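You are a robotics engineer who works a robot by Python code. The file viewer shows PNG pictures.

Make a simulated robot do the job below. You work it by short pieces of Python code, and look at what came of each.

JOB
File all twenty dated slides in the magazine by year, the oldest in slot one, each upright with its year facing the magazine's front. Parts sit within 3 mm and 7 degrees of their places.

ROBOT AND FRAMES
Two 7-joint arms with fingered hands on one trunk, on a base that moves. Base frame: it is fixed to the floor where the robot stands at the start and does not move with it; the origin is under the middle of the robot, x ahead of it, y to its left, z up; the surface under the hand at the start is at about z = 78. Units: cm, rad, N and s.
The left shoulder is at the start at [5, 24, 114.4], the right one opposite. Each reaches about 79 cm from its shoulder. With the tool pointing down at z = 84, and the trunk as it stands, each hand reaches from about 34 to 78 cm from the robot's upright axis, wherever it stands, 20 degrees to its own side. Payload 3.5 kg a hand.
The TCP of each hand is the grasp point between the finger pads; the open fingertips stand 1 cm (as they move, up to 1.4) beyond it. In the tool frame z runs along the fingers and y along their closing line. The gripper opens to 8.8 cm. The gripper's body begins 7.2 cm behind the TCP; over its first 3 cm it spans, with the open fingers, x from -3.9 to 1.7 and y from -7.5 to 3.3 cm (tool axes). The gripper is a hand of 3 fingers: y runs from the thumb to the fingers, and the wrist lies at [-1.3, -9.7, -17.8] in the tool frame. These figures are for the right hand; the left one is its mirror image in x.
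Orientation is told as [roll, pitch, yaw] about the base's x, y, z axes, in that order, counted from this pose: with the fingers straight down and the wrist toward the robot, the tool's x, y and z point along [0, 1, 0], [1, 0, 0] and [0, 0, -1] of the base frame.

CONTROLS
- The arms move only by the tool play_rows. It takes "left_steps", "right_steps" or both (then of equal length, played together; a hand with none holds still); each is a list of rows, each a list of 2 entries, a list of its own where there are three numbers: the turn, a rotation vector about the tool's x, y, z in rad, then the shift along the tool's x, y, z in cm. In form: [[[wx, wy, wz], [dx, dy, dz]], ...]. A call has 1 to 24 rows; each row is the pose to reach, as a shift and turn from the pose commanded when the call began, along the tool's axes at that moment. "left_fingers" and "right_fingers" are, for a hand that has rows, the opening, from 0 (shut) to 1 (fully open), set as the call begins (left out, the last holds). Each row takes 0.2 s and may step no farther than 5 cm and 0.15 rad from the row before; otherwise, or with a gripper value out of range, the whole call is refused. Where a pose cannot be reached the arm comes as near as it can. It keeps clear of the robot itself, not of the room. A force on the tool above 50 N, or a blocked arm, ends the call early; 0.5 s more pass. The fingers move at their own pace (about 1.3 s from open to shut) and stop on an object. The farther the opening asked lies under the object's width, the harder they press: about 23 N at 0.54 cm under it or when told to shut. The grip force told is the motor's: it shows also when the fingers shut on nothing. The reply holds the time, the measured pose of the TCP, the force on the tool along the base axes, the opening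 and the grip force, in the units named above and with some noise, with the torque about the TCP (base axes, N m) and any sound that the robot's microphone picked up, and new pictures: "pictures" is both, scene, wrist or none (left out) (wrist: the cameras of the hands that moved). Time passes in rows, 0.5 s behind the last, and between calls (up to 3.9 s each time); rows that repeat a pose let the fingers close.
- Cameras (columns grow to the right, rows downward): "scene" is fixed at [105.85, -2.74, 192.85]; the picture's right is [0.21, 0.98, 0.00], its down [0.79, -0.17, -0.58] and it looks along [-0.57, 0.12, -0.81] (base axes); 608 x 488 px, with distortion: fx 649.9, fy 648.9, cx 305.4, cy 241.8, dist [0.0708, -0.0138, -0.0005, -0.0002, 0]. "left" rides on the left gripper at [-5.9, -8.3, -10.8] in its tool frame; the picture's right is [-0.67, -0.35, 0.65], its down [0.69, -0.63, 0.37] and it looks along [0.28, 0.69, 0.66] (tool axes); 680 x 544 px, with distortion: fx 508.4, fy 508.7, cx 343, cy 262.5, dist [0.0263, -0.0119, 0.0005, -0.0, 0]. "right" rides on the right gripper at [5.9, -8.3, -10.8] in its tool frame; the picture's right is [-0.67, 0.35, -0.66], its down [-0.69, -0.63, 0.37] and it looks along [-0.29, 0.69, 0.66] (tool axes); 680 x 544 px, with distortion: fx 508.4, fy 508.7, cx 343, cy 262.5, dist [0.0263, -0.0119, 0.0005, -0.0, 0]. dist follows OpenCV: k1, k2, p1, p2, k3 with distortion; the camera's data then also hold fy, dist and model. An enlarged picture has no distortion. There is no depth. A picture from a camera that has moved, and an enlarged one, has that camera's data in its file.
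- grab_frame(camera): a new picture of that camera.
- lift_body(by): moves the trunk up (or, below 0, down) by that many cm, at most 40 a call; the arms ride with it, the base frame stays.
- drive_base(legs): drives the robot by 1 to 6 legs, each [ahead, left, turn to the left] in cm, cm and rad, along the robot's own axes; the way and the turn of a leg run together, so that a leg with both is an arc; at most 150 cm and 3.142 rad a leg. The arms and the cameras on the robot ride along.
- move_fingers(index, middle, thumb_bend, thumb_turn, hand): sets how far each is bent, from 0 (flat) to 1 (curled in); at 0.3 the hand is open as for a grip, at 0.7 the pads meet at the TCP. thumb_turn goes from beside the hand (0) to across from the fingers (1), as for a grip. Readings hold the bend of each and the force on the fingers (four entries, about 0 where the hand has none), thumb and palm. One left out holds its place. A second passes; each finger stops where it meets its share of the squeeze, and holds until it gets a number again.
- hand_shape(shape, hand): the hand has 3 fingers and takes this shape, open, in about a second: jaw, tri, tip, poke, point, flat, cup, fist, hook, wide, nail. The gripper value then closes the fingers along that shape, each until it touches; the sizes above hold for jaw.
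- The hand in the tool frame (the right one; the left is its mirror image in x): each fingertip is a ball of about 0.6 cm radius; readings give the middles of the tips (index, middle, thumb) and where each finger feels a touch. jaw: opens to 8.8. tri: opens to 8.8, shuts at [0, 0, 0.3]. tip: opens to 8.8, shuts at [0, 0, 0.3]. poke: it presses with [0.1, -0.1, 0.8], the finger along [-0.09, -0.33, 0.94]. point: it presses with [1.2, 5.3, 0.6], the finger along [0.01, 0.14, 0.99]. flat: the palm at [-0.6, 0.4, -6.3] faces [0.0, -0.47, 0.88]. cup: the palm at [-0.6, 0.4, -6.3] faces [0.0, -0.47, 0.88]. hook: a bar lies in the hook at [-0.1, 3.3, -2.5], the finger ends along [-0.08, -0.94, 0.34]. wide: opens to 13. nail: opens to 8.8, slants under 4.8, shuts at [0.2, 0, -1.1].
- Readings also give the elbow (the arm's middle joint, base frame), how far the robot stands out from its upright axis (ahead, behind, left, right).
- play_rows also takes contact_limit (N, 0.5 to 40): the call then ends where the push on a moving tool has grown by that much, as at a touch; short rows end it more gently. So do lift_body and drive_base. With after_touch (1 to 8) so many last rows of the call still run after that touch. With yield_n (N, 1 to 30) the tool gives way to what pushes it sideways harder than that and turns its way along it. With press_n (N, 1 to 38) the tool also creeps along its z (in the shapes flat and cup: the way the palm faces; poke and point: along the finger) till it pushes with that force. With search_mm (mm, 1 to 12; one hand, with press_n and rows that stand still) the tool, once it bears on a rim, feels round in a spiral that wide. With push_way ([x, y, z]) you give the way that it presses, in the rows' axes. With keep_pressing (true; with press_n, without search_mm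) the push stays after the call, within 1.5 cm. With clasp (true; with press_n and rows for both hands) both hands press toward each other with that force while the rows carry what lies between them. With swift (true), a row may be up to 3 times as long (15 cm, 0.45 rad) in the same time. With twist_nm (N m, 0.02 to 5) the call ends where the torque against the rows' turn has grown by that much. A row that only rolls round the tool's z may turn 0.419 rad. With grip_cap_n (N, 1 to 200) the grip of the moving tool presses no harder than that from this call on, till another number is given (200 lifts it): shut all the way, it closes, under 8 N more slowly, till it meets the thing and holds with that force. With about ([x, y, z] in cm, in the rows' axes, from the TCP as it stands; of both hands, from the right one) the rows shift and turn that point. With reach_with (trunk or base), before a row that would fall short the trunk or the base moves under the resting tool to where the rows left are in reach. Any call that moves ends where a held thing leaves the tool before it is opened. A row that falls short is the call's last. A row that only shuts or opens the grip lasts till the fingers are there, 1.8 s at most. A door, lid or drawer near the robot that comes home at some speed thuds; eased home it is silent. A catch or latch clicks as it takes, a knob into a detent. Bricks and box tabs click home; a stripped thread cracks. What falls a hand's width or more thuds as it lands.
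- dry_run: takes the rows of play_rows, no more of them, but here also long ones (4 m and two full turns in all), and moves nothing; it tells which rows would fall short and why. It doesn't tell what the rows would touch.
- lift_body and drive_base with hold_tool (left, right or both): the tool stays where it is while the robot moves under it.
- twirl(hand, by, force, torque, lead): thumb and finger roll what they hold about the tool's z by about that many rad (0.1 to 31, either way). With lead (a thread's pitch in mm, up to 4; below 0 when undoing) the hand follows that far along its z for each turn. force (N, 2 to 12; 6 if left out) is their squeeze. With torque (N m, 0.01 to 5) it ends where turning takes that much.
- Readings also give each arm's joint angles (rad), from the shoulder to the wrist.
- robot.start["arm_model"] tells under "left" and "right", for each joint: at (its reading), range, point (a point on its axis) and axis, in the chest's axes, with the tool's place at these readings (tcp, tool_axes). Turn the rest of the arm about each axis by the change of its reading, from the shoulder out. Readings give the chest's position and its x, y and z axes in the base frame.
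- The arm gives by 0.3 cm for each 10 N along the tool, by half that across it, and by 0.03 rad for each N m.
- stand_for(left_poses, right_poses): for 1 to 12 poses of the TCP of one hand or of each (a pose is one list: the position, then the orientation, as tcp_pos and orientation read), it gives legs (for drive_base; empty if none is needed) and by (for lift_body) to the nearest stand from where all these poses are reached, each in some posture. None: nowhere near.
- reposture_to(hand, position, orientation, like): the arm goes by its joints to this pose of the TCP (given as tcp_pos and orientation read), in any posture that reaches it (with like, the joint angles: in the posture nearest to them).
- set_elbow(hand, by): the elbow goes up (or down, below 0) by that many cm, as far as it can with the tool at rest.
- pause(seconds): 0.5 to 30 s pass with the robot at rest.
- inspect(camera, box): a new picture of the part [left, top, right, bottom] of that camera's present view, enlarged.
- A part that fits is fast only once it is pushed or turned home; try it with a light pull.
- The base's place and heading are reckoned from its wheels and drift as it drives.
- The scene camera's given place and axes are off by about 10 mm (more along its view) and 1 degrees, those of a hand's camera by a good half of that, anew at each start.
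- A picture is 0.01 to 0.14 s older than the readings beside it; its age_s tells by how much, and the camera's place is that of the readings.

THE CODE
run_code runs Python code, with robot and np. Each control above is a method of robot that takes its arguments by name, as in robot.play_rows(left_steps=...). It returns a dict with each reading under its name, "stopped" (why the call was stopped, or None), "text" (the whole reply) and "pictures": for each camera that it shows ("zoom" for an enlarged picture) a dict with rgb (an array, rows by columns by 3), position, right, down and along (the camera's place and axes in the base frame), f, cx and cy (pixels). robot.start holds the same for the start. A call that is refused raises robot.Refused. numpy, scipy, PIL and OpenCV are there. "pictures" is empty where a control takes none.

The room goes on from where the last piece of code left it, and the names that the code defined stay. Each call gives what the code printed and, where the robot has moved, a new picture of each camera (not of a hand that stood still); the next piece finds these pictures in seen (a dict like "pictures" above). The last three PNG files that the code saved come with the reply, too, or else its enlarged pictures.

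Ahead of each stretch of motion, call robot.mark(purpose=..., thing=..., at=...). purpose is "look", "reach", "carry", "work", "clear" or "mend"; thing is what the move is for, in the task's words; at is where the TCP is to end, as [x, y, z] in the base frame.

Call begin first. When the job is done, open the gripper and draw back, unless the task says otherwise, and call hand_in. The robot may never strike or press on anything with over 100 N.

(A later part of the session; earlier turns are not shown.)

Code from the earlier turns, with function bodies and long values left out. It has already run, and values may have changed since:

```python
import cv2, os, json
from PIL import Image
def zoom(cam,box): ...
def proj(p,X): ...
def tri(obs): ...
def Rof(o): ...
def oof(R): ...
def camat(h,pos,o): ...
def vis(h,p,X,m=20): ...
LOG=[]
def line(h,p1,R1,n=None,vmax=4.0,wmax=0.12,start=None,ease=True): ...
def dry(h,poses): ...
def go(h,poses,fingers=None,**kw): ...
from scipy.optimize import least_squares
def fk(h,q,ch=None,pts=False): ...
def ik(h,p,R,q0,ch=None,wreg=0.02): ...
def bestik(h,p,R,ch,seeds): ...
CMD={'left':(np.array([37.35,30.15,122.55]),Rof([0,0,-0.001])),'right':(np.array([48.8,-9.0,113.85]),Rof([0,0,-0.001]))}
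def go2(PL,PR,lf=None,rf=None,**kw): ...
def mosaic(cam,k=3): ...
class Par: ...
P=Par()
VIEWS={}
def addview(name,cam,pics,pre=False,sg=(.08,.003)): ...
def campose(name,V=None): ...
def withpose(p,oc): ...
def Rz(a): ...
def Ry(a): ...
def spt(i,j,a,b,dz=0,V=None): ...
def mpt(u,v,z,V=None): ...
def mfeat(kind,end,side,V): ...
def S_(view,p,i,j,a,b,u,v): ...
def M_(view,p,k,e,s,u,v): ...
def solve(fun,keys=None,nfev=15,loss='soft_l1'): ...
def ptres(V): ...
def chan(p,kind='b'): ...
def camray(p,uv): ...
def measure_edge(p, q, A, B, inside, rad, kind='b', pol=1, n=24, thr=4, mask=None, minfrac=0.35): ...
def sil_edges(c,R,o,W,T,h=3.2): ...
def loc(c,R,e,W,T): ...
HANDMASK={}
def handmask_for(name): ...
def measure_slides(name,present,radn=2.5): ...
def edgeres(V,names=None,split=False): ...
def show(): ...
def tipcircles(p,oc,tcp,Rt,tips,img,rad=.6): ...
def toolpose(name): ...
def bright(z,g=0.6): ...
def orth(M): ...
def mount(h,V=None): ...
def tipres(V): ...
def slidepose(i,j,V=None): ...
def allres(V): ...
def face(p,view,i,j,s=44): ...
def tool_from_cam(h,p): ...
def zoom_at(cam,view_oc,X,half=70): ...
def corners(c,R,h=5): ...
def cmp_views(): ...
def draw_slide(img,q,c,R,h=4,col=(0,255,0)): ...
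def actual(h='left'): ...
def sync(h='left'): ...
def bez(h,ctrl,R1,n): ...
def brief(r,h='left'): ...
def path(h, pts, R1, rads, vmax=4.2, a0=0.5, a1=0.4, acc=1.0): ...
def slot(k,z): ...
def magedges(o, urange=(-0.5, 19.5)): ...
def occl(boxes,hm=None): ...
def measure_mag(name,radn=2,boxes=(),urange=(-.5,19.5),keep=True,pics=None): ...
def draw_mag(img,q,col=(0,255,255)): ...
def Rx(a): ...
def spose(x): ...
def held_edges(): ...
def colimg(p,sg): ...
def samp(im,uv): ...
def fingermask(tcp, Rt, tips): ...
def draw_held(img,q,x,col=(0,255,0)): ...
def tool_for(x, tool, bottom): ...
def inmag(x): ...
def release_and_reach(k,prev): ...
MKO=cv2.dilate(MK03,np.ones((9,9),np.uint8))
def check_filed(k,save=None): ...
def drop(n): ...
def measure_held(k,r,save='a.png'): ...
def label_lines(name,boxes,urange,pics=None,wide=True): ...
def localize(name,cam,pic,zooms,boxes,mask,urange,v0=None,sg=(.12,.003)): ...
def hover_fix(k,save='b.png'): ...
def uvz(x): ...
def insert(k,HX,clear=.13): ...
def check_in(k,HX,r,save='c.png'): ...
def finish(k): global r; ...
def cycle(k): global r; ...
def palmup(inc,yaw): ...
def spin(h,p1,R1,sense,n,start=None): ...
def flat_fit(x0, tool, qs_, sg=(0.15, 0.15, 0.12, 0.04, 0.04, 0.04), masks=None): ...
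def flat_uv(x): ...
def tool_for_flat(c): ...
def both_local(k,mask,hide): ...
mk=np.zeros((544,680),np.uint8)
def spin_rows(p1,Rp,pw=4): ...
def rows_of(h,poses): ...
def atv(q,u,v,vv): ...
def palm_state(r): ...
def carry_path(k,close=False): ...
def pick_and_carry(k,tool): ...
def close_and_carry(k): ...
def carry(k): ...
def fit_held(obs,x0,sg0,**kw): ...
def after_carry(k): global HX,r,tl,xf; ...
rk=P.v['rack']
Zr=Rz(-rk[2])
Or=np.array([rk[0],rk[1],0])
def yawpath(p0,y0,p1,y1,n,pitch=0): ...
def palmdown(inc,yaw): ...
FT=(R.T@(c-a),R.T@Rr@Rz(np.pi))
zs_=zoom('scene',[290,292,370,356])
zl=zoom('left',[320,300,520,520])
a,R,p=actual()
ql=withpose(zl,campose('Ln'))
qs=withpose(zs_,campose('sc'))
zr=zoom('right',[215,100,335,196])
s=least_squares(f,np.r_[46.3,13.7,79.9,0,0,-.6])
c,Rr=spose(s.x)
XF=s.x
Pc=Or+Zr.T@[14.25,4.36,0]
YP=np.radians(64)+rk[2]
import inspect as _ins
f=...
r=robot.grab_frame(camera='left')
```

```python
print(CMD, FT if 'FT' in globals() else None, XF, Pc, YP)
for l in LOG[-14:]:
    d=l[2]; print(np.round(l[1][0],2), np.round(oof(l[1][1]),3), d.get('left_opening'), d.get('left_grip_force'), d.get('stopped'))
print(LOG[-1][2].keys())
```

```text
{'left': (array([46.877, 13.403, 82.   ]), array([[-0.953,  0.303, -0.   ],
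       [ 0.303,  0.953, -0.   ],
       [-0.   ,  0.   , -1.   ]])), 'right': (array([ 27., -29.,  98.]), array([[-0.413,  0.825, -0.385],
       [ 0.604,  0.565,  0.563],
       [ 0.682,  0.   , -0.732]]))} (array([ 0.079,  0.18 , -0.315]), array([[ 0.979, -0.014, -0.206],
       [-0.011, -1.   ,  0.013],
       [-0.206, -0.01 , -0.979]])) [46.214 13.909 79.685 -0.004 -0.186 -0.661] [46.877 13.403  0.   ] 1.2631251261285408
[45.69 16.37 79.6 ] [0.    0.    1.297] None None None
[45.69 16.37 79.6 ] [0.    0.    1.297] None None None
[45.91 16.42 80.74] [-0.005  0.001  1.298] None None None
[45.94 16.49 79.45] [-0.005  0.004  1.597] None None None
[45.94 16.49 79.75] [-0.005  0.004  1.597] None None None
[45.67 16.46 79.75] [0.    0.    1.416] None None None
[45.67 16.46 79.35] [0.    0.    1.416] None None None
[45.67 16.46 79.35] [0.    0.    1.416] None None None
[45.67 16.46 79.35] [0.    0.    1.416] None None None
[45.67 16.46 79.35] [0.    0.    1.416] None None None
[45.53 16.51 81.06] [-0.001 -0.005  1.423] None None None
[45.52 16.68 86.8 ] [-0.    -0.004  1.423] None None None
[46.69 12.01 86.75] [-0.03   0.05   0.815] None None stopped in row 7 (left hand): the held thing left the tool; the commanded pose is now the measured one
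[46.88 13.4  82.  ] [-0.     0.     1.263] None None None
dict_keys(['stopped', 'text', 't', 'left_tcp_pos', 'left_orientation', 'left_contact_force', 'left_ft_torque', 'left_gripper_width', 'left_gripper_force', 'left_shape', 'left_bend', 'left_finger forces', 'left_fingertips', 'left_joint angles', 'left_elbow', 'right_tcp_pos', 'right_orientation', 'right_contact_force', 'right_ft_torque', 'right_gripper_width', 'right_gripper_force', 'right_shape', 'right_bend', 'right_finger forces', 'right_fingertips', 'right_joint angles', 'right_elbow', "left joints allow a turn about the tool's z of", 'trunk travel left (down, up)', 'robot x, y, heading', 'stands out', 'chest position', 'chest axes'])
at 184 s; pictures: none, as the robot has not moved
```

```python
a,R,p=actual();print(a,oof(R))
print(LOG[-1][2]['text'])
zl=zoom('left',[230,230,530,470]);Image.fromarray(bright(zl,.8)).save('a.png')
Image.fromarray(p['rgb']).save('b.png')
zs=zoom_at('scene',campose('sc'),[XF[:3]+[6,6,0],XF[:3]+[-6,-6,0],XF[:3]+[6,-6,0],XF[:3]+[-6,6,5]]);Image.fromarray(zs['rgb']).save('c.png')
for l in LOG[-32:]:
    d=l[2]; print(d['t'],np.round(l[1][0],2), np.round(oof(l[1][1]),3), d['left_shape'],d['left_gripper_width'], d['left_gripper_force'], d['left_finger forces'],d['left_contact_force'],np.round(d['left_fingertips'],2).tolist())
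```

```text
[47.058 13.401 82.009] [-0.002 -0.002  1.261]
t: 183.8
left_tcp_pos: [47.09, 13.46, 82.08]
left_orientation: [-0.005, -0.003, 1.261]
left_contact_force: [0.1, -0.3, -0.6]
left_ft_torque: [0.01, -0.02, 0.0]
left_gripper_width: 6.06
left_gripper_force: 0.0
left_shape: nail
left_bend: [0.45, 0.93, 0.38, 1.0]
left_finger forces: [0.0, 0.0, 0.0, 0.1, 0.1, 0.0]
left_fingertips: [[-0.02, 3.59, -0.27], [0.71, -0.29, -3.93], [-0.01, -3.64, -0.41]]
left_joint angles: [0.443, 0.206, -0.534, 1.408, 0.567, -2.264, 2.59]
left_elbow: [18.42, 19.88, 100.66]
right_tcp_pos: [26.84, -28.68, 98.28]
right_orientation: [0.752, -0.005, 0.601]
right_contact_force: [0.3, 0.3, 0.8]
right_ft_torque: [0.01, 0.02, -0.01]
right_gripper_width: 8.77
right_gripper_force: 0.0
right_shape: jaw
right_bend: [0.3, 0.3, 0.3, 0.97]
right_finger forces: [0.0, 0.0, 0.0, 0.0, 0.0, 0.0]
right_fingertips: [[0.5, 4.84, 0.22], [-0.94, 4.97, 0.28], [0.0, -5.0, 0.07]]
right_joint angles: [1.525, 1.555, -2.4, 2.243, -2.52, -0.387, -1.674]
right_elbow: [16.87, -58.56, 134.17]
left joints allow a turn about the tool's z of: [2.094, -0.698]
trunk travel left (down, up): [-34.5, 11.0]
robot x, y, heading: [1.4, -7.76, 0.006]
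stands out: [49.9, 23.9, 34.7, 58.8]
chest position: [-0.31, -7.61, 126.9]
chest axes: [[0.9994, 0.0007, -0.0354], [-0.0006, 1.0, 0.0009], [0.0354, -0.0009, 0.9994]]
116.8 [50.05 -5.55 90.5 ] [0.    0.    0.146] nail 5.14 0.1 [0.1, 0.0, 0.0, 0.0, 0.0, 0.0] [0.1, 0.1, -0.9] [[-0.07, 3.28, -0.84], [0.73, -0.3, -3.92], [0.0, -3.34, -0.94]]
123.0 [46.88 -6.01 87.  ] [ 0.     1.401 -2.996] jaw 2.21 0.1 [0.0, 0.1, 0.0, 0.1, 0.1, 0.1] [-0.1, 1.4, -0.1] [[-0.54, 1.67, 0.35], [0.9, 1.59, 0.28], [-0.01, -1.65, 0.22]]
124.7 [48.46 -5.73 85.5 ] [ 0.     1.135 -2.996] jaw 1.32 0.1 [0.0, 0.0, 0.0, 0.0, 0.0, 0.0] [-1.0, -0.5, 0.5] [[-0.58, 1.36, 0.24], [0.83, 1.33, 0.44], [-0.01, -1.31, 0.23]]
126.1 [50.63 -5.41 85.55] [-0.     1.135 -2.996] jaw 1.42 0.2 [0.0, 0.1, 0.1, 0.0, 0.0, 0.0] [0.3, -0.1, -0.6] [[-0.58, 1.36, 0.24], [0.95, 1.36, 0.26], [0.01, -1.42, 0.41]]
128.0 [50.63 -5.41 85.55] [-0.     1.135 -2.996] jaw 0.08 5.7 [2.6, 2.2, 0.0, 0.1, 5.2, 0.0] [-0.1, -0.3, 0.8] [[-0.48, 0.5, 0.33], [1.1, 0.63, 0.25], [-0.03, -0.62, 0.14]]
129.9 [49.94 -5.48 91.2 ] [ 0.     1.401 -2.996] jaw 0.04 5.9 [2.9, 1.7, 0.0, 0.0, 4.4, 0.0] [0.2, 0.6, -0.8] [[-0.48, 0.5, 0.33], [0.96, 0.49, 0.34], [-0.13, -0.62, 0.16]]
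135.1 [49.98 -5.56 91.  ] [ 0.    -0.1    0.146] jaw 0.2 6.4 [3.2, 1.6, 0.0, 0.0, 5.0, 0.0] [-0.4, -1.2, -0.5] [[-0.48, 0.5, 0.33], [0.96, 0.49, 0.34], [-0.01, -0.63, 0.23]]
136.0 [50.51 -5.43 88.2 ] [ 0.    -0.1    0.146] jaw 0.2 5.9 [3.1, 1.7, 0.0, 0.0, 5.0, 0.0] [-0.3, 0.7, 0.1] [[-0.48, 0.5, 0.33], [0.96, 0.49, 0.34], [-0.01, -0.63, 0.23]]
137.4 [50.73 -5.65 86.15] [ 0.043 -0.116  0.102] jaw 0.19 5.6 [3.0, 1.7, 0.0, 0.0, 4.6, 0.1] [0.0, 0.1, 0.4] [[-0.47, 0.57, 0.3], [0.96, 0.49, 0.34], [-0.01, -0.63, 0.23]]
142.2 [40.16 23.82 86.4 ] [0.    0.    0.147] jaw 2.56 0.0 [0.1, 0.1, 0.0, 0.0, 0.0, 0.1] [-1.1, -0.1, 0.0] [[-0.46, 1.86, 0.27], [0.9, 1.89, 0.29], [-0.03, -1.98, 0.16]]
143.3 [40.06 23.8  83.73] [0.    0.    0.146] jaw 2.56 0.0 [0.0, 0.1, 0.1, 0.1, 0.0, 0.0] [-0.6, -0.9, -0.9] [[-0.46, 1.86, 0.27], [0.9, 1.89, 0.29], [-0.03, -1.98, 0.16]]
145.1 [40.06 23.8  83.73] [0.    0.    0.146] jaw 0.01 5.9 [2.0, 3.8, 0.0, 0.0, 5.4, 0.1] [0.5, -0.8, 0.8] [[-0.55, 0.53, 0.39], [1.0, 0.43, 0.41], [0.04, -0.7, 0.23]]
149.2 [49.41 -5.52 88.  ] [-0.    -0.04   0.146] jaw 0.01 6.1 [0.0, 0.1, 0.0, 0.1, 0.0, 0.0] [-0.1, -0.1, -0.9] [[-0.5, 0.41, 0.36], [0.88, 0.09, 0.18], [0.03, -0.34, 0.16]]
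152.3 [45.47 16.49 87.6 ] [0.    0.    1.297] jaw 0.01 6.5 [0.1, 0.0, 0.1, 0.0, 0.1, 0.0] [-0.5, 0.1, 0.4] [[-0.5, 0.41, 0.36], [0.88, 0.09, 0.18], [0.03, -0.34, 0.16]]
156.1 [45.47 16.49 82.2 ] [0.    0.    1.297] nail 5.83 0.0 [0.0, 0.0, 0.0, 0.1, 0.0, 0.0] [-0.5, 0.4, 0.0] [[-0.02, 3.53, -0.46], [0.66, -0.35, -3.93], [-0.03, -3.59, -0.45]]
157.6 [45.69 16.37 79.6 ] [0.    0.    1.297] nail 5.83 0.1 [0.0, 0.0, 0.0, 0.1, 0.0, 0.0] [0.0, -0.5, 0.6] [[-0.02, 3.53, -0.46], [0.66, -0.35, -3.93], [-0.03, -3.59, -0.45]]
158.7 [45.69 16.37 79.6 ] [0.    0.    1.297] nail 5.81 0.2 [1.0, 0.0, 0.1, 0.0, 2.8, 0.1] [-0.2, -1.1, 3.4] [[-0.02, 3.53, -0.46], [0.66, -0.35, -3.93], [0.01, -3.64, -0.62]]
160.7 [45.69 16.37 79.6 ] [0.    0.    1.297] nail 5.46 4.8 [3.3, 0.0, 0.1, 0.0, 3.0, 0.1] [-0.4, -0.2, 3.8] [[-0.04, 3.01, -0.66], [0.67, -0.15, -4.8], [-0.03, -3.09, -0.77]]
161.7 [45.69 16.37 79.6 ] [0.    0.    1.297] nail 5.46 5.2 [3.4, 0.0, 0.1, 0.0, 3.0, 0.0] [-0.1, 0.1, 3.8] [[-0.04, 3.01, -0.66], [0.67, -0.15, -4.8], [-0.03, -3.09, -0.77]]
162.3 [45.69 16.37 79.6 ] [0.    0.    1.297] nail 5.46 5.4 [3.3, 0.0, 0.0, 0.0, 3.0, 0.1] [-0.8, -0.4, 3.5] [[-0.04, 3.01, -0.66], [0.67, -0.15, -4.8], [-0.03, -3.09, -0.77]]
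163.6 [45.91 16.42 80.74] [-0.005  0.001  1.298] nail 5.47 5.2 [0.9, 0.0, 0.0, 0.0, 0.9, 0.0] [0.1, -1.0, 0.3] [[-0.03, 2.87, -0.66], [0.67, -0.15, -4.8], [0.04, -2.98, -0.67]]
165.9 [45.94 16.49 79.45] [-0.005  0.004  1.597] nail 5.47 4.8 [0.9, 0.0, 0.0, 0.1, 0.9, 0.1] [-0.1, -0.1, 0.3] [[-0.03, 2.87, -0.66], [0.67, -0.15, -4.8], [0.04, -2.98, -0.67]]
167.2 [45.94 16.49 79.75] [-0.005  0.004  1.597] nail 5.89 0.1 [0.0, 0.0, 0.1, 0.1, 0.1, 0.1] [-0.3, 0.1, 0.9] [[0.0, 3.52, -0.43], [0.73, -0.32, -3.94], [0.07, -3.57, -0.47]]
168.5 [45.67 16.46 79.75] [0.    0.    1.416] nail 5.89 0.0 [0.0, 0.0, 0.1, 0.0, 0.0, 0.0] [-0.3, -0.5, 0.1] [[0.0, 3.52, -0.43], [0.73, -0.32, -3.94], [0.07, -3.57, -0.47]]
170.8 [45.67 16.46 79.35] [0.    0.    1.416] nail 5.36 0.1 [0.0, 0.1, 0.0, 0.0, 0.0, 0.0] [0.1, 1.0, -0.9] [[-0.04, 2.84, -0.78], [0.72, -0.33, -4.31], [0.0, -3.03, -0.82]]
172.2 [45.67 16.46 79.35] [0.    0.    1.416] nail 5.14 0.1 [2.1, 0.1, 0.0, 0.0, 1.0, 0.1] [-1.2, -0.9, 2.8] [[-0.01, 3.22, -0.74], [0.71, -0.27, -3.99], [-0.16, -3.24, -0.88]]
174.5 [45.67 16.46 79.35] [0.    0.    1.416] nail 4.53 0.7 [0.9, 0.0, 0.0, 0.0, 3.4, 0.0] [-1.3, -1.4, 3.9] [[0.03, 2.86, -1.12], [0.75, -0.29, -4.28], [0.04, -2.77, -1.24]]
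175.6 [45.67 16.46 79.35] [0.    0.    1.416] nail 4.36 5.0 [5.2, 0.0, 0.0, 0.0, 4.7, 0.1] [0.9, 0.4, 3.3] [[0.03, 2.86, -1.12], [0.7, -0.31, -4.7], [0.05, -2.86, -1.13]]
176.8 [45.53 16.51 81.06] [-0.001 -0.005  1.423] nail 4.34 4.7 [5.1, 0.1, 0.0, 0.0, 5.1, 0.0] [0.7, 0.5, 0.1] [[0.03, 2.76, -1.0], [0.72, -0.16, -4.83], [-0.13, -2.75, -1.08]]
178.2 [45.52 16.68 86.8 ] [-0.    -0.004  1.423] nail 4.34 5.0 [4.9, 0.1, 0.0, 0.0, 5.1, 0.0] [0.3, -0.1, -0.1] [[0.03, 2.76, -1.0], [0.72, -0.16, -4.83], [-0.13, -2.75, -1.08]]
180.0 [46.69 12.01 86.75] [-0.03   0.05   0.815] nail 2.83 0.0 [0.0, 0.1, 0.0, 0.1, 0.0, 0.0] [0.6, -0.3, -0.1] [[-0.16, 1.83, -1.0], [0.71, -0.29, -3.93], [-0.16, -2.11, -1.07]]
183.8 [46.88 13.4  82.  ] [-0.     0.     1.263] nail 6.06 0.0 [0.0, 0.0, 0.0, 0.1, 0.1, 0.0] [0.1, -0.3, -0.6] [[-0.02, 3.59, -0.27], [0.71, -0.29, -3.93], [-0.01, -3.64, -0.41]]
at 184 s; pictures: a.png, b.png, c.png
```

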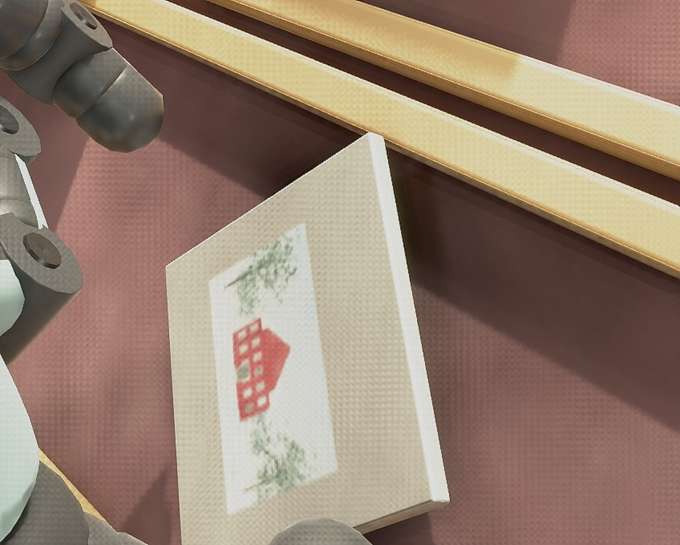

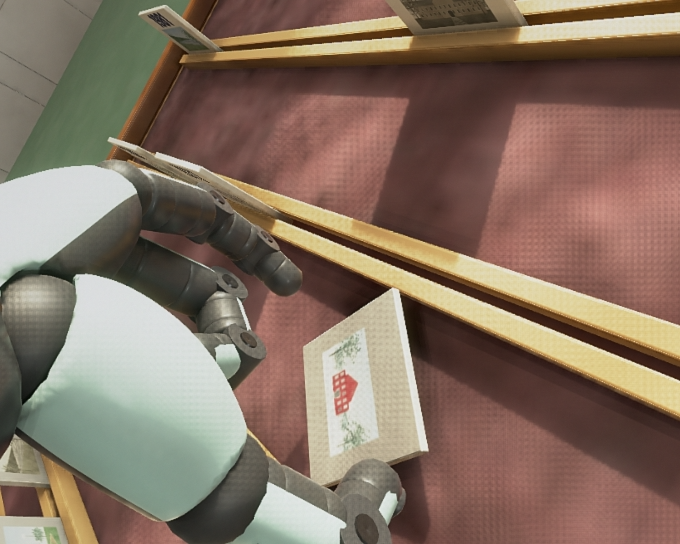

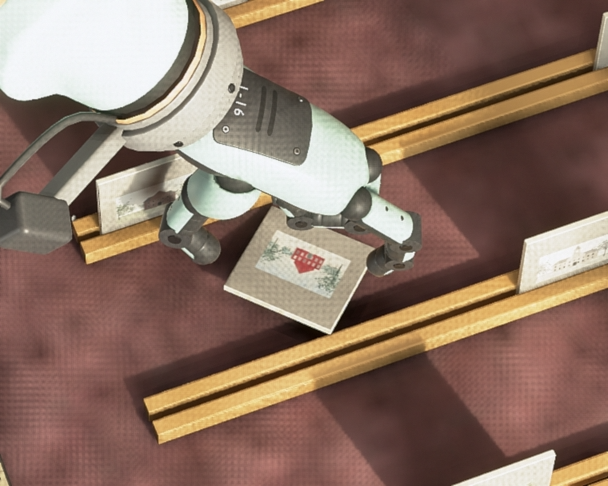

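```python
for l in LOG[-60:]:
    d=l[2]
    if l[0]!='left':continue
    Rt=Rof(d['left_orientation']);T=np.array(d['left_tcp_pos'])+np.array(d['left_fingertips'])@Rt.T
    if T[:,2].min()<81.5: print(d['t'],d['left_shape'],d['left_tcp_pos'],d['left_gripper_width'],d['left_finger forces'],d['left_contact_force'],'tipz',T[:,2].round(2), 'sep',np.linalg.norm(T[0]-T[2]).round(2))
c,Rs=spose(XF)
for nm,(x,y) in dict(A=(-2.5,-2.5),B=(-2.5,2.5),C=(2.5,2.5),D=(2.5,-2.5)).items():
    X=c+Rs@[x,y,.15];print(nm,Zr@(X-Or),proj(p,X),proj(zl,X))
print(Or,Zr)
```

```text
97.1 nail [51.03, 3.26, 80.13] 6.35 [0.0, 0.0, 0.1, 0.0, 0.1, 0.0] [0.5, 0.5, 0.3] tipz [80.38 84.04 80.29] sep 7.67
98.2 nail [50.84, 3.28, 79.78] 6.35 [0.0, 0.0, 0.1, 0.0, 0.1, 0.0] [1.1, -0.5, 0.0] tipz [80.03 83.69 79.94] sep 7.67
99.1 nail [51.02, 3.22, 79.7] 6.32 [0.9, 0.0, 0.1, 0.0, 2.9, 0.0] [-0.8, -1.0, 3.3] tipz [79.94 83.61 79.87] sep 7.67
101.2 nail [51.0, 3.32, 79.61] 1.19 [0.1, 0.0, 0.1, 0.1, 0.0, 0.0] [0.0, 0.4, 0.4] tipz [80.59 83.52 80.76] sep 2.37
103.1 nail [50.96, 3.2, 80.07] 5.21 [0.0, 0.0, 0.1, 0.1, 0.0, 0.0] [0.1, -0.8, 0.5] tipz [80.72 83.98 80.9 ] sep 6.55
103.8 nail [50.89, 3.16, 79.55] 5.21 [0.0, 0.0, 0.0, 0.1, 0.0, 0.1] [0.0, -0.3, -0.4] tipz [80.2  83.46 80.38] sep 6.55
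105.2 nail [50.92, 3.27, 79.07] 5.15 [3.7, 0.1, 0.1, 0.0, 1.3, 0.0] [0.1, 0.2, 5.1] tipz [79.91 82.98 79.89] sep 6.48
107.8 nail [50.9, 3.3, 78.81] 4.35 [2.6, 0.0, 0.0, 0.1, 2.7, 0.1] [-0.7, -0.2, 3.6] tipz [79.9  82.92 79.92] sep 5.57
108.8 nail [50.87, 3.34, 78.82] 4.39 [6.4, 0.0, 0.0, 0.0, 6.9, 0.1] [-0.4, -0.4, 2.3] tipz [79.82 83.42 79.89] sep 5.54
157.6 nail [45.99, 16.19, 79.58] 5.83 [0.0, 0.0, 0.0, 0.1, 0.0, 0.0] [0.0, -0.5, 0.6] tipz [80.04 83.51 80.03] sep 7.12
158.7 nail [45.91, 16.34, 79.44] 5.81 [1.0, 0.0, 0.1, 0.0, 2.8, 0.1] [-0.2, -1.1, 3.4] tipz [79.89 83.37 80.07] sep 7.17
160.7 nail [46.05, 16.25, 79.18] 5.46 [3.3, 0.0, 0.1, 0.0, 3.0, 0.1] [-0.4, -0.2, 3.8] tipz [79.84 83.98 79.95] sep 6.1
161.7 nail [46.05, 16.25, 79.18] 5.46 [3.4, 0.0, 0.1, 0.0, 3.0, 0.0] [-0.1, 0.1, 3.8] tipz [79.84 83.98 79.95] sep 6.1
162.3 nail [46.05, 16.25, 79.18] 5.46 [3.3, 0.0, 0.0, 0.0, 3.0, 0.1] [-0.8, -0.4, 3.5] tipz [79.84 83.98 79.95] sep 6.1
163.6 nail [45.77, 16.39, 80.58] 5.47 [0.9, 0.0, 0.0, 0.0, 0.9, 0.0] [0.1, -1.0, 0.3] tipz [81.23 85.38 81.26] sep 5.85
165.9 nail [46.06, 16.32, 79.69] 5.47 [0.9, 0.0, 0.0, 0.1, 0.9, 0.1] [-0.1, -0.1, 0.3] tipz [80.35 84.49 80.36] sep 5.85
167.2 nail [45.99, 16.17, 79.84] 5.89 [0.0, 0.0, 0.1, 0.1, 0.1, 0.1] [-0.3, 0.1, 0.9] tipz [80.27 83.78 80.31] sep 7.09
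168.5 nail [45.6, 16.55, 79.84] 5.89 [0.0, 0.0, 0.1, 0.0, 0.0, 0.0] [-0.3, -0.5, 0.1] tipz [80.29 83.78 80.29] sep 7.09
170.8 nail [45.7, 16.59, 79.44] 5.36 [0.0, 0.1, 0.0, 0.0, 0.0, 0.0] [0.1, 1.0, -0.9] tipz [80.23 83.75 80.25] sep 5.87
172.2 nail [45.67, 16.62, 79.01] 5.14 [2.1, 0.1, 0.0, 0.0, 1.0, 0.1] [-1.2, -0.9, 2.8] tipz [79.77 83.   79.87] sep 6.46
174.5 nail [45.59, 16.56, 78.66] 4.53 [0.9, 0.0, 0.0, 0.0, 3.4, 0.0] [-1.3, -1.4, 3.9] tipz [79.79 82.94 79.89] sep 5.63
175.6 nail [45.57, 16.55, 78.71] 4.36 [5.2, 0.0, 0.0, 0.0, 4.7, 0.1] [0.9, 0.4, 3.3] tipz [79.85 83.41 79.82] sep 5.72
A [10.143  5.024 79.382] [[329.925 489.605]] [[226.839 587.946]]
B [13.756  8.48  79.36 ] [[319.868 347.864]] [[203.879 268.585]]
C [17.155  4.931 80.283] [[411.805 288.114]] [[412.675 133.03 ]]
D [13.542  1.475 80.305] [[443.576 449.41 ]] [[483.937 497.403]]
[33.414  7.014  0.   ] [[ 0.989  0.146  0.   ]
 [-0.146  0.989  0.   ]
 [ 0.     0.     1.   ]]
at 184 s; pictures: none, as the robot has not moved
```

```python
addview('Lf','left',[p],sg=(.06,.003));ql=withpose(zl,campose('Lf'));qs=withpose(zs,campose('sc'))
c,Rs=spose(XF);CO=dict(A=(-2.5,-2.5),B=(-2.5,2.5),C=(2.5,2.5),D=(2.5,-2.5))
for nm,(x,y) in CO.items():
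    X=c+Rs@[x,y,.15];print(nm,proj(ql,X),proj(qs,X),proj(ql,c+Rs@[x,y,-.15]))
im=bright(zl,.8);im2=zs['rgb'].copy()
for q,I in ((ql,im),(qs,im2)):
    for h in (.15,-.15):
        cv2.polylines(I,[(proj(q,[c+Rs@[x,y,h] for x,y in CO.values()])*16).astype(np.int32)],True,(0,255,0),1,cv2.LINE_AA,4)
    for n_ in (8.15,9.89,17.17,18.9):
        for z_ in (80.17,79.18):
            cv2.polylines(I,[(proj(q,[Or+Zr.T@[n_,l_,z_] for l_ in np.linspace(-3.3,12,12)])*16).astype(np.int32)],False,(0,200,255) if z_>80 else (255,0,255),1,cv2.LINE_AA,4)
Image.fromarray(im).save('a.png');Image.fromarray(im2).save('b.png')
tips=np.array(LOG[-1][2]['left_fingertips'])
for t in tips: print(Zr@(a+R@t-Or),proj(withpose(p,campose('Lf')),a+R@t),proj(qs,a+R@t))
```

```text
A [[181.503 601.522]] [[271.704 204.735]] [[198.251 602.037]]
B [[163.203 280.268]] [[376.835 248.328]] [[177.759 283.477]]
C [[365.27  148.689]] [[330.885 330.751]] [[380.486 153.843]]
D [[428.587 516.375]] [[223.475 285.191]] [[446.065 518.05 ]]
[16.025  7.547 82.285] [[286.537 281.238]] [[379.895 265.93 ]]
[13.652  4.383 85.937] [[199.713 359.27 ]] [[290.2   199.704]]
[12.835  1.059 82.413] [[368.684 486.002]] [[208.124 250.418]]
at 184 s; pictures: a.png, b.png
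```

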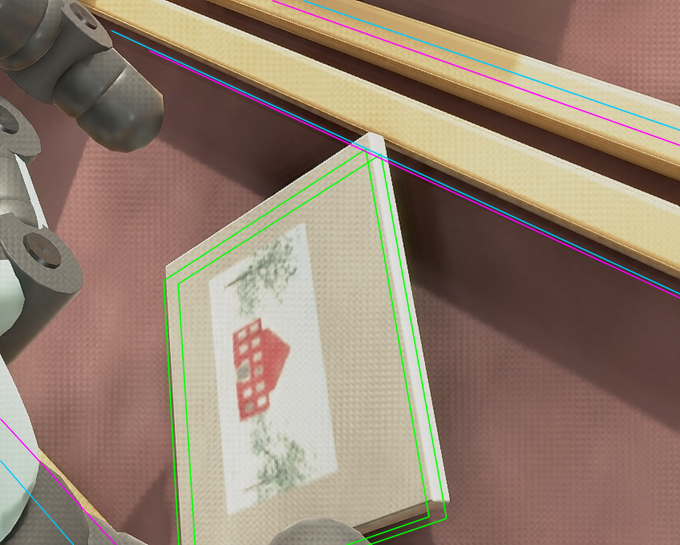

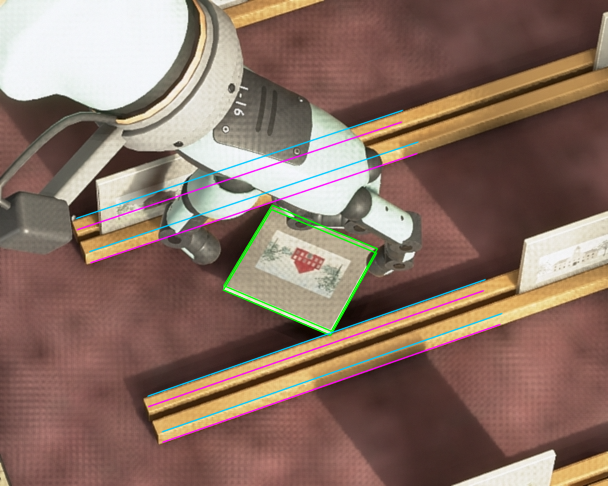

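```python
for l in LOG:
    d=l[2]
    if l[0]!='left' or 'left_gripper_force' not in d:continue
    if d['t']<96: 
        T=np.array(d['left_fingertips'])
        print(d['t'],d['left_shape'],np.round(d['left_tcp_pos'],2),np.round(d['left_orientation'],3),d['left_gripper_width'],d['left_gripper_force'],[d['left_finger forces'][i] for i in (0,1,4)],d['left_contact_force'],T.round(2).tolist(),d['left_bend'],(d['stopped'] or '')[:40],[x for x in d['text'].split('\n') if 'touch' in x or 'sound' in x or 'thud' in x])
```

```text
13.4 jaw [60.41 10.7  86.37] [0.001 0.001 0.139] 2.8 0.1 [0.0, 0.0, 0.0] [-0.4, -0.1, -0.1] [[-0.49, 1.92, 0.27], [0.94, 1.96, 0.27], [0.04, -2.02, 0.18]] [0.58, 0.59, 0.57, 1.0]  []
14.5 jaw [60.39 10.8  84.02] [-0.005  0.003  0.149] 2.8 0.1 [0.1, 0.0, 0.2] [0.3, -0.2, -1.0] [[-0.49, 1.92, 0.27], [0.94, 1.96, 0.27], [0.04, -2.02, 0.18]] [0.58, 0.59, 0.57, 1.0]  []
16.7 jaw [60.4  10.79 84.04] [-0.007  0.001  0.149] 0.24 10.3 [4.1, 4.1, 7.7] [0.8, -0.2, 0.3] [[-0.47, 0.29, 0.24], [1.01, 0.34, 0.31], [-0.01, -0.78, 0.22]] [0.71, 0.71, 0.67, 1.0]  ['left_touch: [[-0.44, -0.14, 0.29], [0.98, -0.08, 0.33], [0.01, -0.38, 0.12]]']
19.1 jaw [57.98 -4.31 88.55] [-0.007 -0.004  0.143] 0.28 10.0 [4.5, 3.0, 7.7] [-0.4, -0.5, -0.6] [[-0.53, 0.38, 0.3], [0.94, 0.31, 0.36], [0.03, -0.79, 0.06]] [0.71, 0.71, 0.67, 1.0]  ['left_touch: [[-0.51, 0.0, 0.23], [0.91, -0.1, 0.22], [0.01, -0.21, 0.19]]']
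20.8 jaw [58.09 -4.43 86.21] [ 0.005 -0.062  0.102] 0.28 10.0 [4.6, 3.0, 7.7] [-0.2, -0.3, -0.4] [[-0.53, 0.38, 0.3], [0.94, 0.31, 0.36], [0.03, -0.79, 0.06]] [0.71, 0.71, 0.67, 1.0]  ['left_touch: [[-0.54, 0.01, 0.29], [0.83, -0.15, 0.21], [0.04, -0.32, 0.2]]']
22.6 jaw [58.11 -4.61 84.86] [ 0.005 -0.062  0.102] 0.28 9.6 [4.8, 3.5, 8.1] [-0.5, 1.6, 1.1] [[-0.53, 0.38, 0.3], [0.94, 0.31, 0.36], [0.03, -0.79, 0.06]] [0.71, 0.71, 0.67, 1.0] stopped in row 6 (left hand): the force  ['left_touch: [[-0.55, 0.03, 0.21], [0.88, -0.15, 0.18], [0.06, -0.33, 0.23]]']
26.6 jaw [41.19 16.   86.42] [-0.005 -0.003  0.15 ] 2.56 0.0 [0.1, 0.0, 0.0] [0.3, 0.5, 0.7] [[-0.5, 1.88, 0.31], [0.89, 1.94, 0.29], [-0.02, -2.13, 0.36]] [0.58, 0.58, 0.59, 1.0]  []
27.5 jaw [41.41 16.18 84.21] [ 0.003 -0.006  0.142] 2.56 0.1 [0.0, 0.0, 0.0] [0.0, 0.1, 0.2] [[-0.5, 1.88, 0.31], [0.89, 1.94, 0.29], [-0.02, -2.13, 0.36]] [0.58, 0.58, 0.59, 1.0]  []
29.0 jaw [41.4  16.18 84.21] [ 0.003 -0.004  0.142] 0.01 10.3 [2.9, 2.5, 5.4] [0.4, 0.6, -0.4] [[-0.45, 0.66, 0.36], [0.96, 0.62, 0.35], [-0.03, -0.6, 0.37]] [0.69, 0.69, 0.7, 1.0]  ['left_touch: [[-0.51, 0.14, 0.35], [0.96, 0.26, 0.27], [-0.04, -0.08, 0.25]]']
32.6 jaw [56.64 -4.41 88.21] [-0.002  0.001  0.143] 0.01 10.1 [5.8, 3.9, 9.8] [-1.1, 0.7, -0.4] [[-0.45, 0.66, 0.36], [0.9, 0.58, 0.34], [0.01, -0.37, 0.33]] [0.7, 0.7, 0.7, 1.0]  ['left_touch: [[-0.54, 0.26, 0.32], [0.93, 0.16, 0.31], [0.09, 0.02, 0.36]]']
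34.0 jaw [56.43 -4.58 86.52] [ 0.015 -0.03   0.108] 0.01 10.0 [5.9, 4.2, 9.8] [0.0, -0.4, -0.8] [[-0.45, 0.66, 0.36], [0.9, 0.58, 0.34], [0.01, -0.37, 0.33]] [0.7, 0.7, 0.7, 1.0]  ['left_touch: [[-0.49, 0.32, 0.36], [0.89, 0.18, 0.34], [0.1, 0.03, 0.3]]']
39.0 jaw [56.68 34.27 86.42] [-0.002  0.004  0.156] 2.58 0.0 [0.1, 0.1, 0.0] [0.5, 0.4, -0.2] [[-0.52, 1.91, 0.29], [0.96, 1.94, 0.4], [0.04, -1.98, 0.17]] [0.58, 0.58, 0.58, 1.0]  []
40.0 jaw [57.02 33.93 84.18] [ 0.001 -0.005  0.141] 2.58 0.0 [0.0, 0.0, 0.0] [1.0, -0.2, 0.3] [[-0.52, 1.91, 0.29], [0.96, 1.94, 0.4], [0.04, -1.98, 0.17]] [0.58, 0.58, 0.58, 1.0]  []
45.0 jaw [55.66 -4.94 88.38] [0.002 0.008 0.151] 0.0 10.1 [5.9, 3.6, 9.7] [0.0, 0.6, 0.5] [[-0.54, 0.25, 0.32], [0.91, 0.26, 0.33], [0.03, -0.82, 0.22]] [0.7, 0.71, 0.68, 1.0]  ['left_touch: [[-0.49, -0.17, 0.27], [0.94, -0.1, 0.29], [0.02, -0.4, 0.21]]']
46.4 jaw [55.89 -4.76 86.39] [-0.022 -0.068  0.131] 0.0 10.1 [5.9, 3.5, 9.6] [-0.1, 0.4, 0.6] [[-0.54, 0.25, 0.32], [0.91, 0.26, 0.33], [0.03, -0.82, 0.22]] [0.7, 0.71, 0.68, 1.0]  ['left_touch: [[-0.47, -0.08, 0.29], [0.79, -0.04, 0.3], [0.02, -0.38, 0.28]]']
50.3 jaw [50.29 17.23 86.39] [-0.002 -0.002  0.149] 2.46 0.0 [0.0, 0.0, 0.1] [-0.2, 0.1, -0.5] [[-0.52, 1.9, 0.27], [1.01, 1.89, 0.41], [0.0, -1.97, 0.29]] [0.58, 0.58, 0.59, 1.0]  []
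51.4 jaw [50.21 17.29 84.23] [-0.001  0.002  0.143] 2.46 0.2 [0.1, 0.1, 0.0] [0.3, 0.4, 0.6] [[-0.52, 1.9, 0.27], [1.01, 1.89, 0.41], [0.0, -1.97, 0.29]] [0.58, 0.58, 0.59, 1.0]  []
55.5 jaw [54.17 -5.03 88.28] [-0.001  0.002  0.143] 0.0 10.3 [5.5, 4.0, 9.5] [-0.1, 0.2, -0.6] [[-0.5, 0.51, 0.27], [1.02, 0.43, 0.38], [0.02, -0.65, 0.19]] [0.7, 0.7, 0.69, 1.0]  ['left_touch: [[-0.59, 0.25, 0.29], [0.89, -0.05, 0.3], [-0.08, -0.24, 0.24]]']
56.8 jaw [54.35 -4.86 86.23] [ 0.056 -0.068  0.031] 0.0 10.0 [5.5, 4.0, 9.5] [0.2, 0.3, 0.0] [[-0.5, 0.51, 0.27], [1.02, 0.43, 0.38], [0.02, -0.65, 0.19]] [0.7, 0.7, 0.69, 1.0]  ['left_touch: [[-0.61, 0.21, 0.32], [0.88, -0.01, 0.29], [0.03, -0.33, 0.15]]']
60.3 jaw [51.51  9.64 86.5 ] [0.    0.001 0.146] 2.61 0.0 [0.1, 0.1, 0.0] [-0.5, 0.3, -0.3] [[-0.45, 1.9, 0.26], [1.03, 1.91, 0.43], [-0.02, -1.95, 0.18]] [0.58, 0.58, 0.59, 1.0]  []
61.2 jaw [51.39  9.64 84.09] [0.002 0.001 0.146] 2.61 0.0 [0.0, 0.0, 0.0] [0.0, -0.2, 0.2] [[-0.45, 1.9, 0.26], [1.03, 1.91, 0.43], [-0.02, -1.95, 0.18]] [0.58, 0.58, 0.59, 1.0]  []
64.7 jaw [52.92 -5.08 88.56] [0.002 0.003 0.146] 0.02 10.2 [6.5, 3.2, 9.9] [0.1, -0.2, 0.1] [[-0.49, 0.27, 0.37], [0.9, 0.45, 0.26], [0.01, -0.68, 0.22]] [0.7, 0.7, 0.69, 1.0]  ['left_touch: [[-0.46, -0.11, 0.25], [0.87, 0.09, 0.37], [-0.08, -0.29, 0.23]]']
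66.2 jaw [53.3  -5.02 86.29] [-0.014 -0.102  0.216] 0.02 10.0 [6.3, 3.4, 9.8] [0.5, 0.2, 0.5] [[-0.49, 0.27, 0.37], [0.9, 0.45, 0.26], [-0.12, -0.69, 0.23]] [0.7, 0.7, 0.69, 1.0]  ['left_touch: [[-0.52, -0.01, 0.32], [0.91, 0.08, 0.24], [-0.06, -0.3, 0.23]]']
71.7 jaw [46.97 40.51 86.15] [0.001 0.002 0.146] 2.7 0.3 [0.1, 0.0, 0.0] [-0.4, 0.8, -0.2] [[-0.52, 1.89, 0.28], [0.96, 1.85, 0.3], [-0.06, -2.06, 0.19]] [0.58, 0.59, 0.57, 1.0]  []
72.7 jaw [47.01 40.52 84.25] [0.001 0.002 0.144] 2.7 0.1 [0.0, 0.0, 0.0] [0.0, 0.1, 0.5] [[-0.52, 1.89, 0.28], [0.96, 1.85, 0.3], [-0.06, -2.06, 0.19]] [0.58, 0.59, 0.57, 1.0]  []
78.0 jaw [51.76 -5.55 88.86] [-0.005 -0.001  0.147] 0.0 10.4 [6.7, 2.3, 8.6] [0.4, 0.4, 0.2] [[-0.43, 0.16, 0.34], [1.01, 0.41, 0.28], [0.1, -0.77, 0.21]] [0.7, 0.71, 0.68, 1.0]  ['left_touch: [[-0.41, -0.11, 0.29], [1.05, 0.06, 0.29], [0.0, -0.4, 0.28]]']
80.0 jaw [52.12 -5.33 86.25] [-0.02  -0.126  0.226] 0.0 10.3 [6.4, 2.2, 8.8] [-0.5, 0.0, 0.5] [[-0.43, 0.16, 0.34], [1.01, 0.41, 0.28], [0.1, -0.77, 0.21]] [0.7, 0.7, 0.68, 1.0]  ['left_touch: [[-0.39, -0.09, 0.28], [1.03, 0.01, 0.27], [-0.01, -0.42, 0.2]]']
84.3 jaw [58.14 26.61 86.2 ] [-0.005  0.002  0.148] 2.65 0.1 [0.0, 0.0, 0.1] [0.7, -0.5, -0.1] [[-0.58, 1.91, 0.29], [1.01, 1.92, 0.31], [-0.01, -1.98, 0.18]] [0.58, 0.58, 0.58, 1.0]  []
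86.0 jaw [58.08 26.17 84.03] [-0.005  0.     0.148] 2.65 0.0 [0.0, 0.0, 0.0] [0.7, -0.1, 0.1] [[-0.58, 1.91, 0.29], [1.01, 1.92, 0.31], [-0.01, -1.98, 0.18]] [0.58, 0.58, 0.58, 1.0]  []
90.2 jaw [50.66 -5.34 88.07] [ 0.005 -0.05   0.137] 0.01 9.6 [0.0, 0.0, 0.0] [-0.8, -0.2, -0.2] [[-0.53, 0.02, 0.3], [0.86, 0.15, 0.37], [0.02, -0.35, 0.2]] [0.71, 0.71, 0.7, 1.0]  ['heard: thud']
91.8 jaw [50.88  3.12 85.42] [-0.003 -0.003 -0.129] 0.01 10.4 [0.0, 0.0, 0.0] [0.2, -0.5, -1.0] [[-0.53, 0.02, 0.3], [0.86, 0.15, 0.37], [0.02, -0.35, 0.2]] [0.71, 0.71, 0.7, 1.0]  []
at 184 s; pictures: none, as the robot has not moved
```

```python
for l in LOG:
    d=l[2]
    if l[0]!='left' or 'left_gripper_force' not in d:continue
    if d['t']>96 and 'left_touch' in d: 
        T=np.array(d['left_fingertips'])
        print(d['t'],d['left_shape'],np.round(d['left_tcp_pos'],2),[d['left_finger forces'][i] for i in (0,1,4)],T.round(2).tolist(),'touch',d['left_touch'])
print(list(VIEWS.keys()))
pr=robot.grab_frame(camera='right')['pictures']['right'];Image.fromarray(bright(pr,.8)).save('a.png')
zs2=zoom_at('scene',campose('sc'),[[20,-36,96],[34,-36,108],[34,-22,96],[20,-22,110]]);Image.fromarray(zs2['rgb']).save('b.png')
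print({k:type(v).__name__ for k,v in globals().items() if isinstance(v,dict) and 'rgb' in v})
```

```text
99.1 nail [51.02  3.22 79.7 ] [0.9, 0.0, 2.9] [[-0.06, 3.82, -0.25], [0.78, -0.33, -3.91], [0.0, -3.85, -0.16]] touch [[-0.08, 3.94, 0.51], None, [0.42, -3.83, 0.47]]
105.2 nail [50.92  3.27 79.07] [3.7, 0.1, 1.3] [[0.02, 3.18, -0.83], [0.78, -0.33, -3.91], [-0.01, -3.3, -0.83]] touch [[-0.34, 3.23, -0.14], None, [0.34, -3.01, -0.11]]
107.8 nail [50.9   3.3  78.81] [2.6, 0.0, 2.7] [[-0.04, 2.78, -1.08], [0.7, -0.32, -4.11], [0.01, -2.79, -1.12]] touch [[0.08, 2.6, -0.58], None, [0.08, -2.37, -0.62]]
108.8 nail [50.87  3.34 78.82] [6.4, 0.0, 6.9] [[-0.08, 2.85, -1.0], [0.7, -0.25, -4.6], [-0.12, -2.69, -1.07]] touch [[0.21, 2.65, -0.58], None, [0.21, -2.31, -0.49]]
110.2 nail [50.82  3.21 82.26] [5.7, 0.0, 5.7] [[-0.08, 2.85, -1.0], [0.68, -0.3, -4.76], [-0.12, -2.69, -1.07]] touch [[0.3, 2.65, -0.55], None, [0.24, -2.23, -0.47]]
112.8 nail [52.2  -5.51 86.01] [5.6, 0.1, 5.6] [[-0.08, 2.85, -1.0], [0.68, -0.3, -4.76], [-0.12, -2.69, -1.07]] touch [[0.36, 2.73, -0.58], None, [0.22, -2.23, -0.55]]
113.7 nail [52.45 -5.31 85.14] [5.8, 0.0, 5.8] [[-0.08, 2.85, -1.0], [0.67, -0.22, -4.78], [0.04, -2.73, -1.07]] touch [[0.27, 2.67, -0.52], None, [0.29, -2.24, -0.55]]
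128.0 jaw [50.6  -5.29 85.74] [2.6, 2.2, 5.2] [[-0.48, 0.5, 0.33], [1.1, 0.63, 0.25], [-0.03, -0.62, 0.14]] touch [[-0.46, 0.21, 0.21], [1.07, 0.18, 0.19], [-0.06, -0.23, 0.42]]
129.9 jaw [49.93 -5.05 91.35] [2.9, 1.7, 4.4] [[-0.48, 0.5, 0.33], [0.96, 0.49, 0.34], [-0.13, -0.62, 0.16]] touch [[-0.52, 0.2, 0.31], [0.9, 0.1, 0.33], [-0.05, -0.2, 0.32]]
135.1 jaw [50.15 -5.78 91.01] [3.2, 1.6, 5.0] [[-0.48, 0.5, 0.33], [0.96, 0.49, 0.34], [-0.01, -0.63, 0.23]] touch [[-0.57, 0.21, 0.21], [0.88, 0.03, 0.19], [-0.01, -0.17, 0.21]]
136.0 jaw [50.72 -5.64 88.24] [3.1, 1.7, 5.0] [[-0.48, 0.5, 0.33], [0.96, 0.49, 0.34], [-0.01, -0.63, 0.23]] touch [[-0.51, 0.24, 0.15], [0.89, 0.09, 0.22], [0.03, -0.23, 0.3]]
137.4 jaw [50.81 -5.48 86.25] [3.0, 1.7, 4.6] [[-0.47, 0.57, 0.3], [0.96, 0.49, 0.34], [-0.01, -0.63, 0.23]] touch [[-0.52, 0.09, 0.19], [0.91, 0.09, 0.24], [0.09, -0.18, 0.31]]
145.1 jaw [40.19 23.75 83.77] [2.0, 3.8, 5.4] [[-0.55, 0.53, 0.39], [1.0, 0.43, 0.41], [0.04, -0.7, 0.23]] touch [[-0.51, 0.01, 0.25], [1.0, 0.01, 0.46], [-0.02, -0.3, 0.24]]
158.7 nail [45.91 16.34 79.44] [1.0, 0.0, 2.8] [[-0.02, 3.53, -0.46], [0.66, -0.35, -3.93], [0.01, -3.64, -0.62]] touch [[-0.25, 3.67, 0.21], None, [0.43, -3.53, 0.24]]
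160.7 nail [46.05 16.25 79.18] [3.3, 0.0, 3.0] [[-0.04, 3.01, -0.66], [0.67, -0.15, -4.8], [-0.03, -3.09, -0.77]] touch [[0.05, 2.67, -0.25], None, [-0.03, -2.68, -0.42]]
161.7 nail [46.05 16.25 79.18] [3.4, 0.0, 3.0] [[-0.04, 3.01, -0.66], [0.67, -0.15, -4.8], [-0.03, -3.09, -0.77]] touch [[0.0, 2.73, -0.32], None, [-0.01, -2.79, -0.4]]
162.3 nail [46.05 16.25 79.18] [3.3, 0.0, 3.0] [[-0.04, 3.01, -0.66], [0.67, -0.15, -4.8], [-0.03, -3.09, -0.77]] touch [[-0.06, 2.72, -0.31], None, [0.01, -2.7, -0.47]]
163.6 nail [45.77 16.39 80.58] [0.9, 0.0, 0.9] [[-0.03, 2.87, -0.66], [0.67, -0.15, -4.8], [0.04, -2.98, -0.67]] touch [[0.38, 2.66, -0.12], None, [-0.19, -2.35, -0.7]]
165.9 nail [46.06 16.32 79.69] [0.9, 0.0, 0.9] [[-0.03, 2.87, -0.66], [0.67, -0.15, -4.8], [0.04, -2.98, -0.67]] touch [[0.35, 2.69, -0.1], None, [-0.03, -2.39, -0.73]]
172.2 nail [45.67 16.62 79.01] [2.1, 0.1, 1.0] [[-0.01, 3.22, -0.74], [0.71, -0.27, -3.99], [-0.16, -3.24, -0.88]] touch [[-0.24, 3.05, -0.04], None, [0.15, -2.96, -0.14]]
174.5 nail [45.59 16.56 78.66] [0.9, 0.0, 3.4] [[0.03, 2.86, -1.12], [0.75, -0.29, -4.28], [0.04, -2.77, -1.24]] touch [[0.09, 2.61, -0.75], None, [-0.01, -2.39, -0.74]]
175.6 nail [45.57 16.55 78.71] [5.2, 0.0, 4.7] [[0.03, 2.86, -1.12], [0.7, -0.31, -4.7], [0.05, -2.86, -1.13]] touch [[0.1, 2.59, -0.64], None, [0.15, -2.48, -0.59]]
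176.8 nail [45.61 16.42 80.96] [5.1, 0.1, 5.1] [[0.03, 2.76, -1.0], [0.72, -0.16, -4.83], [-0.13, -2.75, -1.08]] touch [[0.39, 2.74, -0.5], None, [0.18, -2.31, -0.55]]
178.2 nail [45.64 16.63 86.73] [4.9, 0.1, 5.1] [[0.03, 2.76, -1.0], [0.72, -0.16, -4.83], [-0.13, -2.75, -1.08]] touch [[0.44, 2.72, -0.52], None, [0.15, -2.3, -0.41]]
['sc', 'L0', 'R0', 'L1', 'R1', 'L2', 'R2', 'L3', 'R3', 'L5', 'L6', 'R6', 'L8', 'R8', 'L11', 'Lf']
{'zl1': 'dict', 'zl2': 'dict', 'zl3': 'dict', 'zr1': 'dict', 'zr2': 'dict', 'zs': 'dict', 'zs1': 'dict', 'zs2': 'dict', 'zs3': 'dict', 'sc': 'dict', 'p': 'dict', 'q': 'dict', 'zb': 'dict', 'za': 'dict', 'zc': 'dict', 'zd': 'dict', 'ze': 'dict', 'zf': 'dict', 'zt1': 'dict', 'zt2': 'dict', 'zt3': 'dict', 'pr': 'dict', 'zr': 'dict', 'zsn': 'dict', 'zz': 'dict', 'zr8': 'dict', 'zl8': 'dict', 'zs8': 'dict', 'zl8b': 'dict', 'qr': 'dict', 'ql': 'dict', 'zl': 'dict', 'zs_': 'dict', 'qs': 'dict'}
at 184 s; pictures: a.png, b.png
```

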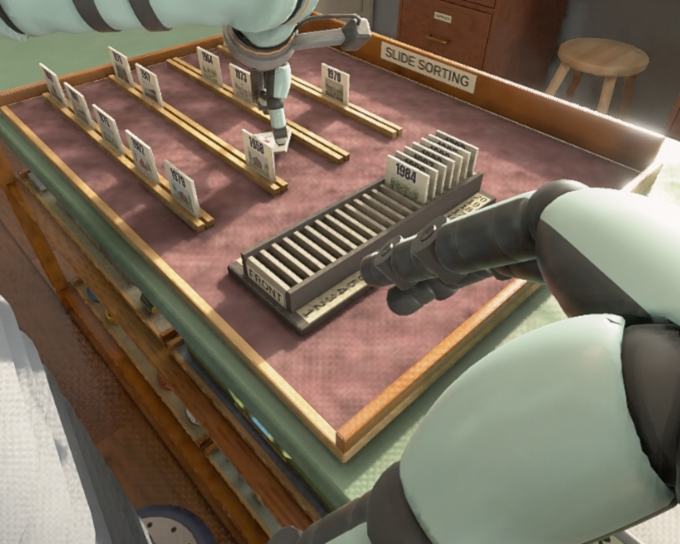

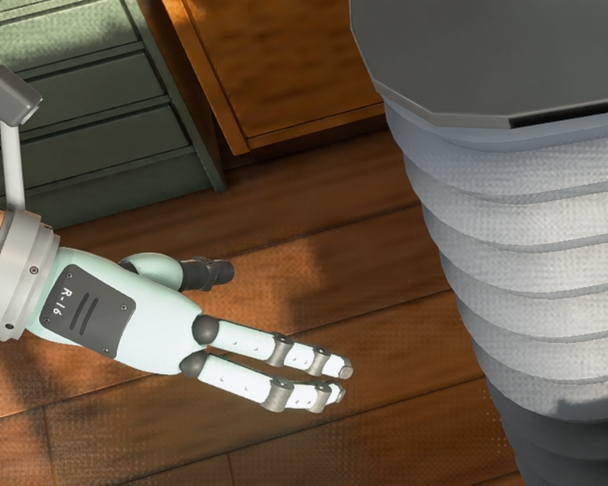

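```python
from scipy.optimize import least_squares
obsL=[((-2.5,2.5,.15),(166,266)),((2.5,2.5,.15),(369,132)),((2.5,2.5,-.15),(384,137)),((2.5,-2.5,.15),(432,501)),((2.5,-2.5,-.15),(449,500))]
obsS=[((-2.5,-2.5,.15),(272,204.5)),((2.5,2.5,.15),(331,331)),((2.5,-2.5,.15),(223.5,285.5))]
railL=[((17.17,80.17),(680,269)),((17.17,80.17),(110,17))]
def res(v):
    c,Rs=spose(v[:6]);d=v[6:9];out=[]
    for X,uv in obsL: out+=list((proj(ql,c+Rs@X-d)[0]-uv)/2)
    for X,uv in obsS: out+=list((proj(qs,c+Rs@X)[0]-uv)/1.5)
    for (n_,z_),uv in railL:
        e=proj(ql,[Or+Zr.T@[n_,l_,z_]-d for l_ in (0,10)]);t=(e[1]-e[0])/np.linalg.norm(e[1]-e[0]);out.append((t[0]*(uv[1]-e[0][1])-t[1]*(uv[0]-e[0][0]))/3)
    out+=[((c+Rs@[-2.5,y,-.15])[2]-79.18)/.04 for y in (-2.5,2.5)]+[((c+Rs@[2.5,2.5,-.15])[2]-80.15)/.08]+list(d/.25)
    return out
S_=least_squares(res,np.r_[XF,0,0,0]);v=S_.x;print(v,np.round(S_.fun,1))
XG=v[:6];dH=v[6:9];c,Rs=spose(XG)
for nm,(x,y) in CO.items():print(nm,Zr@(c+Rs@[x,y,-.15]-Or))
print('hand true',a+dH,Zr@(a+dH-Or))
yj=XG[5]+np.pi/2;Rj=Rof([0,0,yj])
print('tool x in rack',Zr@Rj[:,0],'slide top dir',Zr@Rs[:,0])
for s0 in (1.9,2.1,2.3):
    g=c+Rs@[s0-2.5,0,0];g[2]=79.5+.6
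    for half in (3.1,3.45):
        print(s0,half,[np.round(Zr@(g+Rj@t-Or),2).tolist() for t in ([-.5,half,.3],[.95,half,.3],[0,-half,.25])])
```

```text
[46.238 13.896 79.791 -0.003 -0.189 -0.666 -0.214 -0.018 -0.026] [-0.2 -0.2 -0.1 -0.3  0.  -0.1  0.1 -0.8  0.4  0.7 -0.1 -0.3 -0.4 -0.6 -0.2 -0.9  1.   0.   0.  -0.3 -0.5 -0.9 -0.1 -0.1]
A [10.204  4.982 79.18 ]
B [13.833  8.422 79.167]
C [17.213  4.859 80.107]
D [13.584  1.42  80.12 ]
hand true [46.844 13.383 81.983] [14.214  4.346 81.983]
tool x in rack [-0.688  0.725  0.   ] slide top dir [ 0.676 -0.712  0.188]
1.9 3.1 [[15.88, 7.14, 79.8], [14.88, 8.19, 79.8], [11.03, 3.24, 79.85]]
1.9 3.45 [[16.13, 7.38, 79.8], [15.13, 8.43, 79.8], [10.78, 2.99, 79.85]]
2.1 3.1 [[16.01, 7.0, 79.8], [15.01, 8.05, 79.8], [11.17, 3.09, 79.85]]
2.1 3.45 [[16.27, 7.24, 79.8], [15.27, 8.29, 79.8], [10.92, 2.85, 79.85]]
2.3 3.1 [[16.15, 6.85, 79.8], [15.15, 7.91, 79.8], [11.31, 2.95, 79.85]]
2.3 3.45 [[16.4, 7.1, 79.8], [15.4, 8.15, 79.8], [11.05, 2.71, 79.85]]
at 184 s; pictures: none, as the robot has not moved
```

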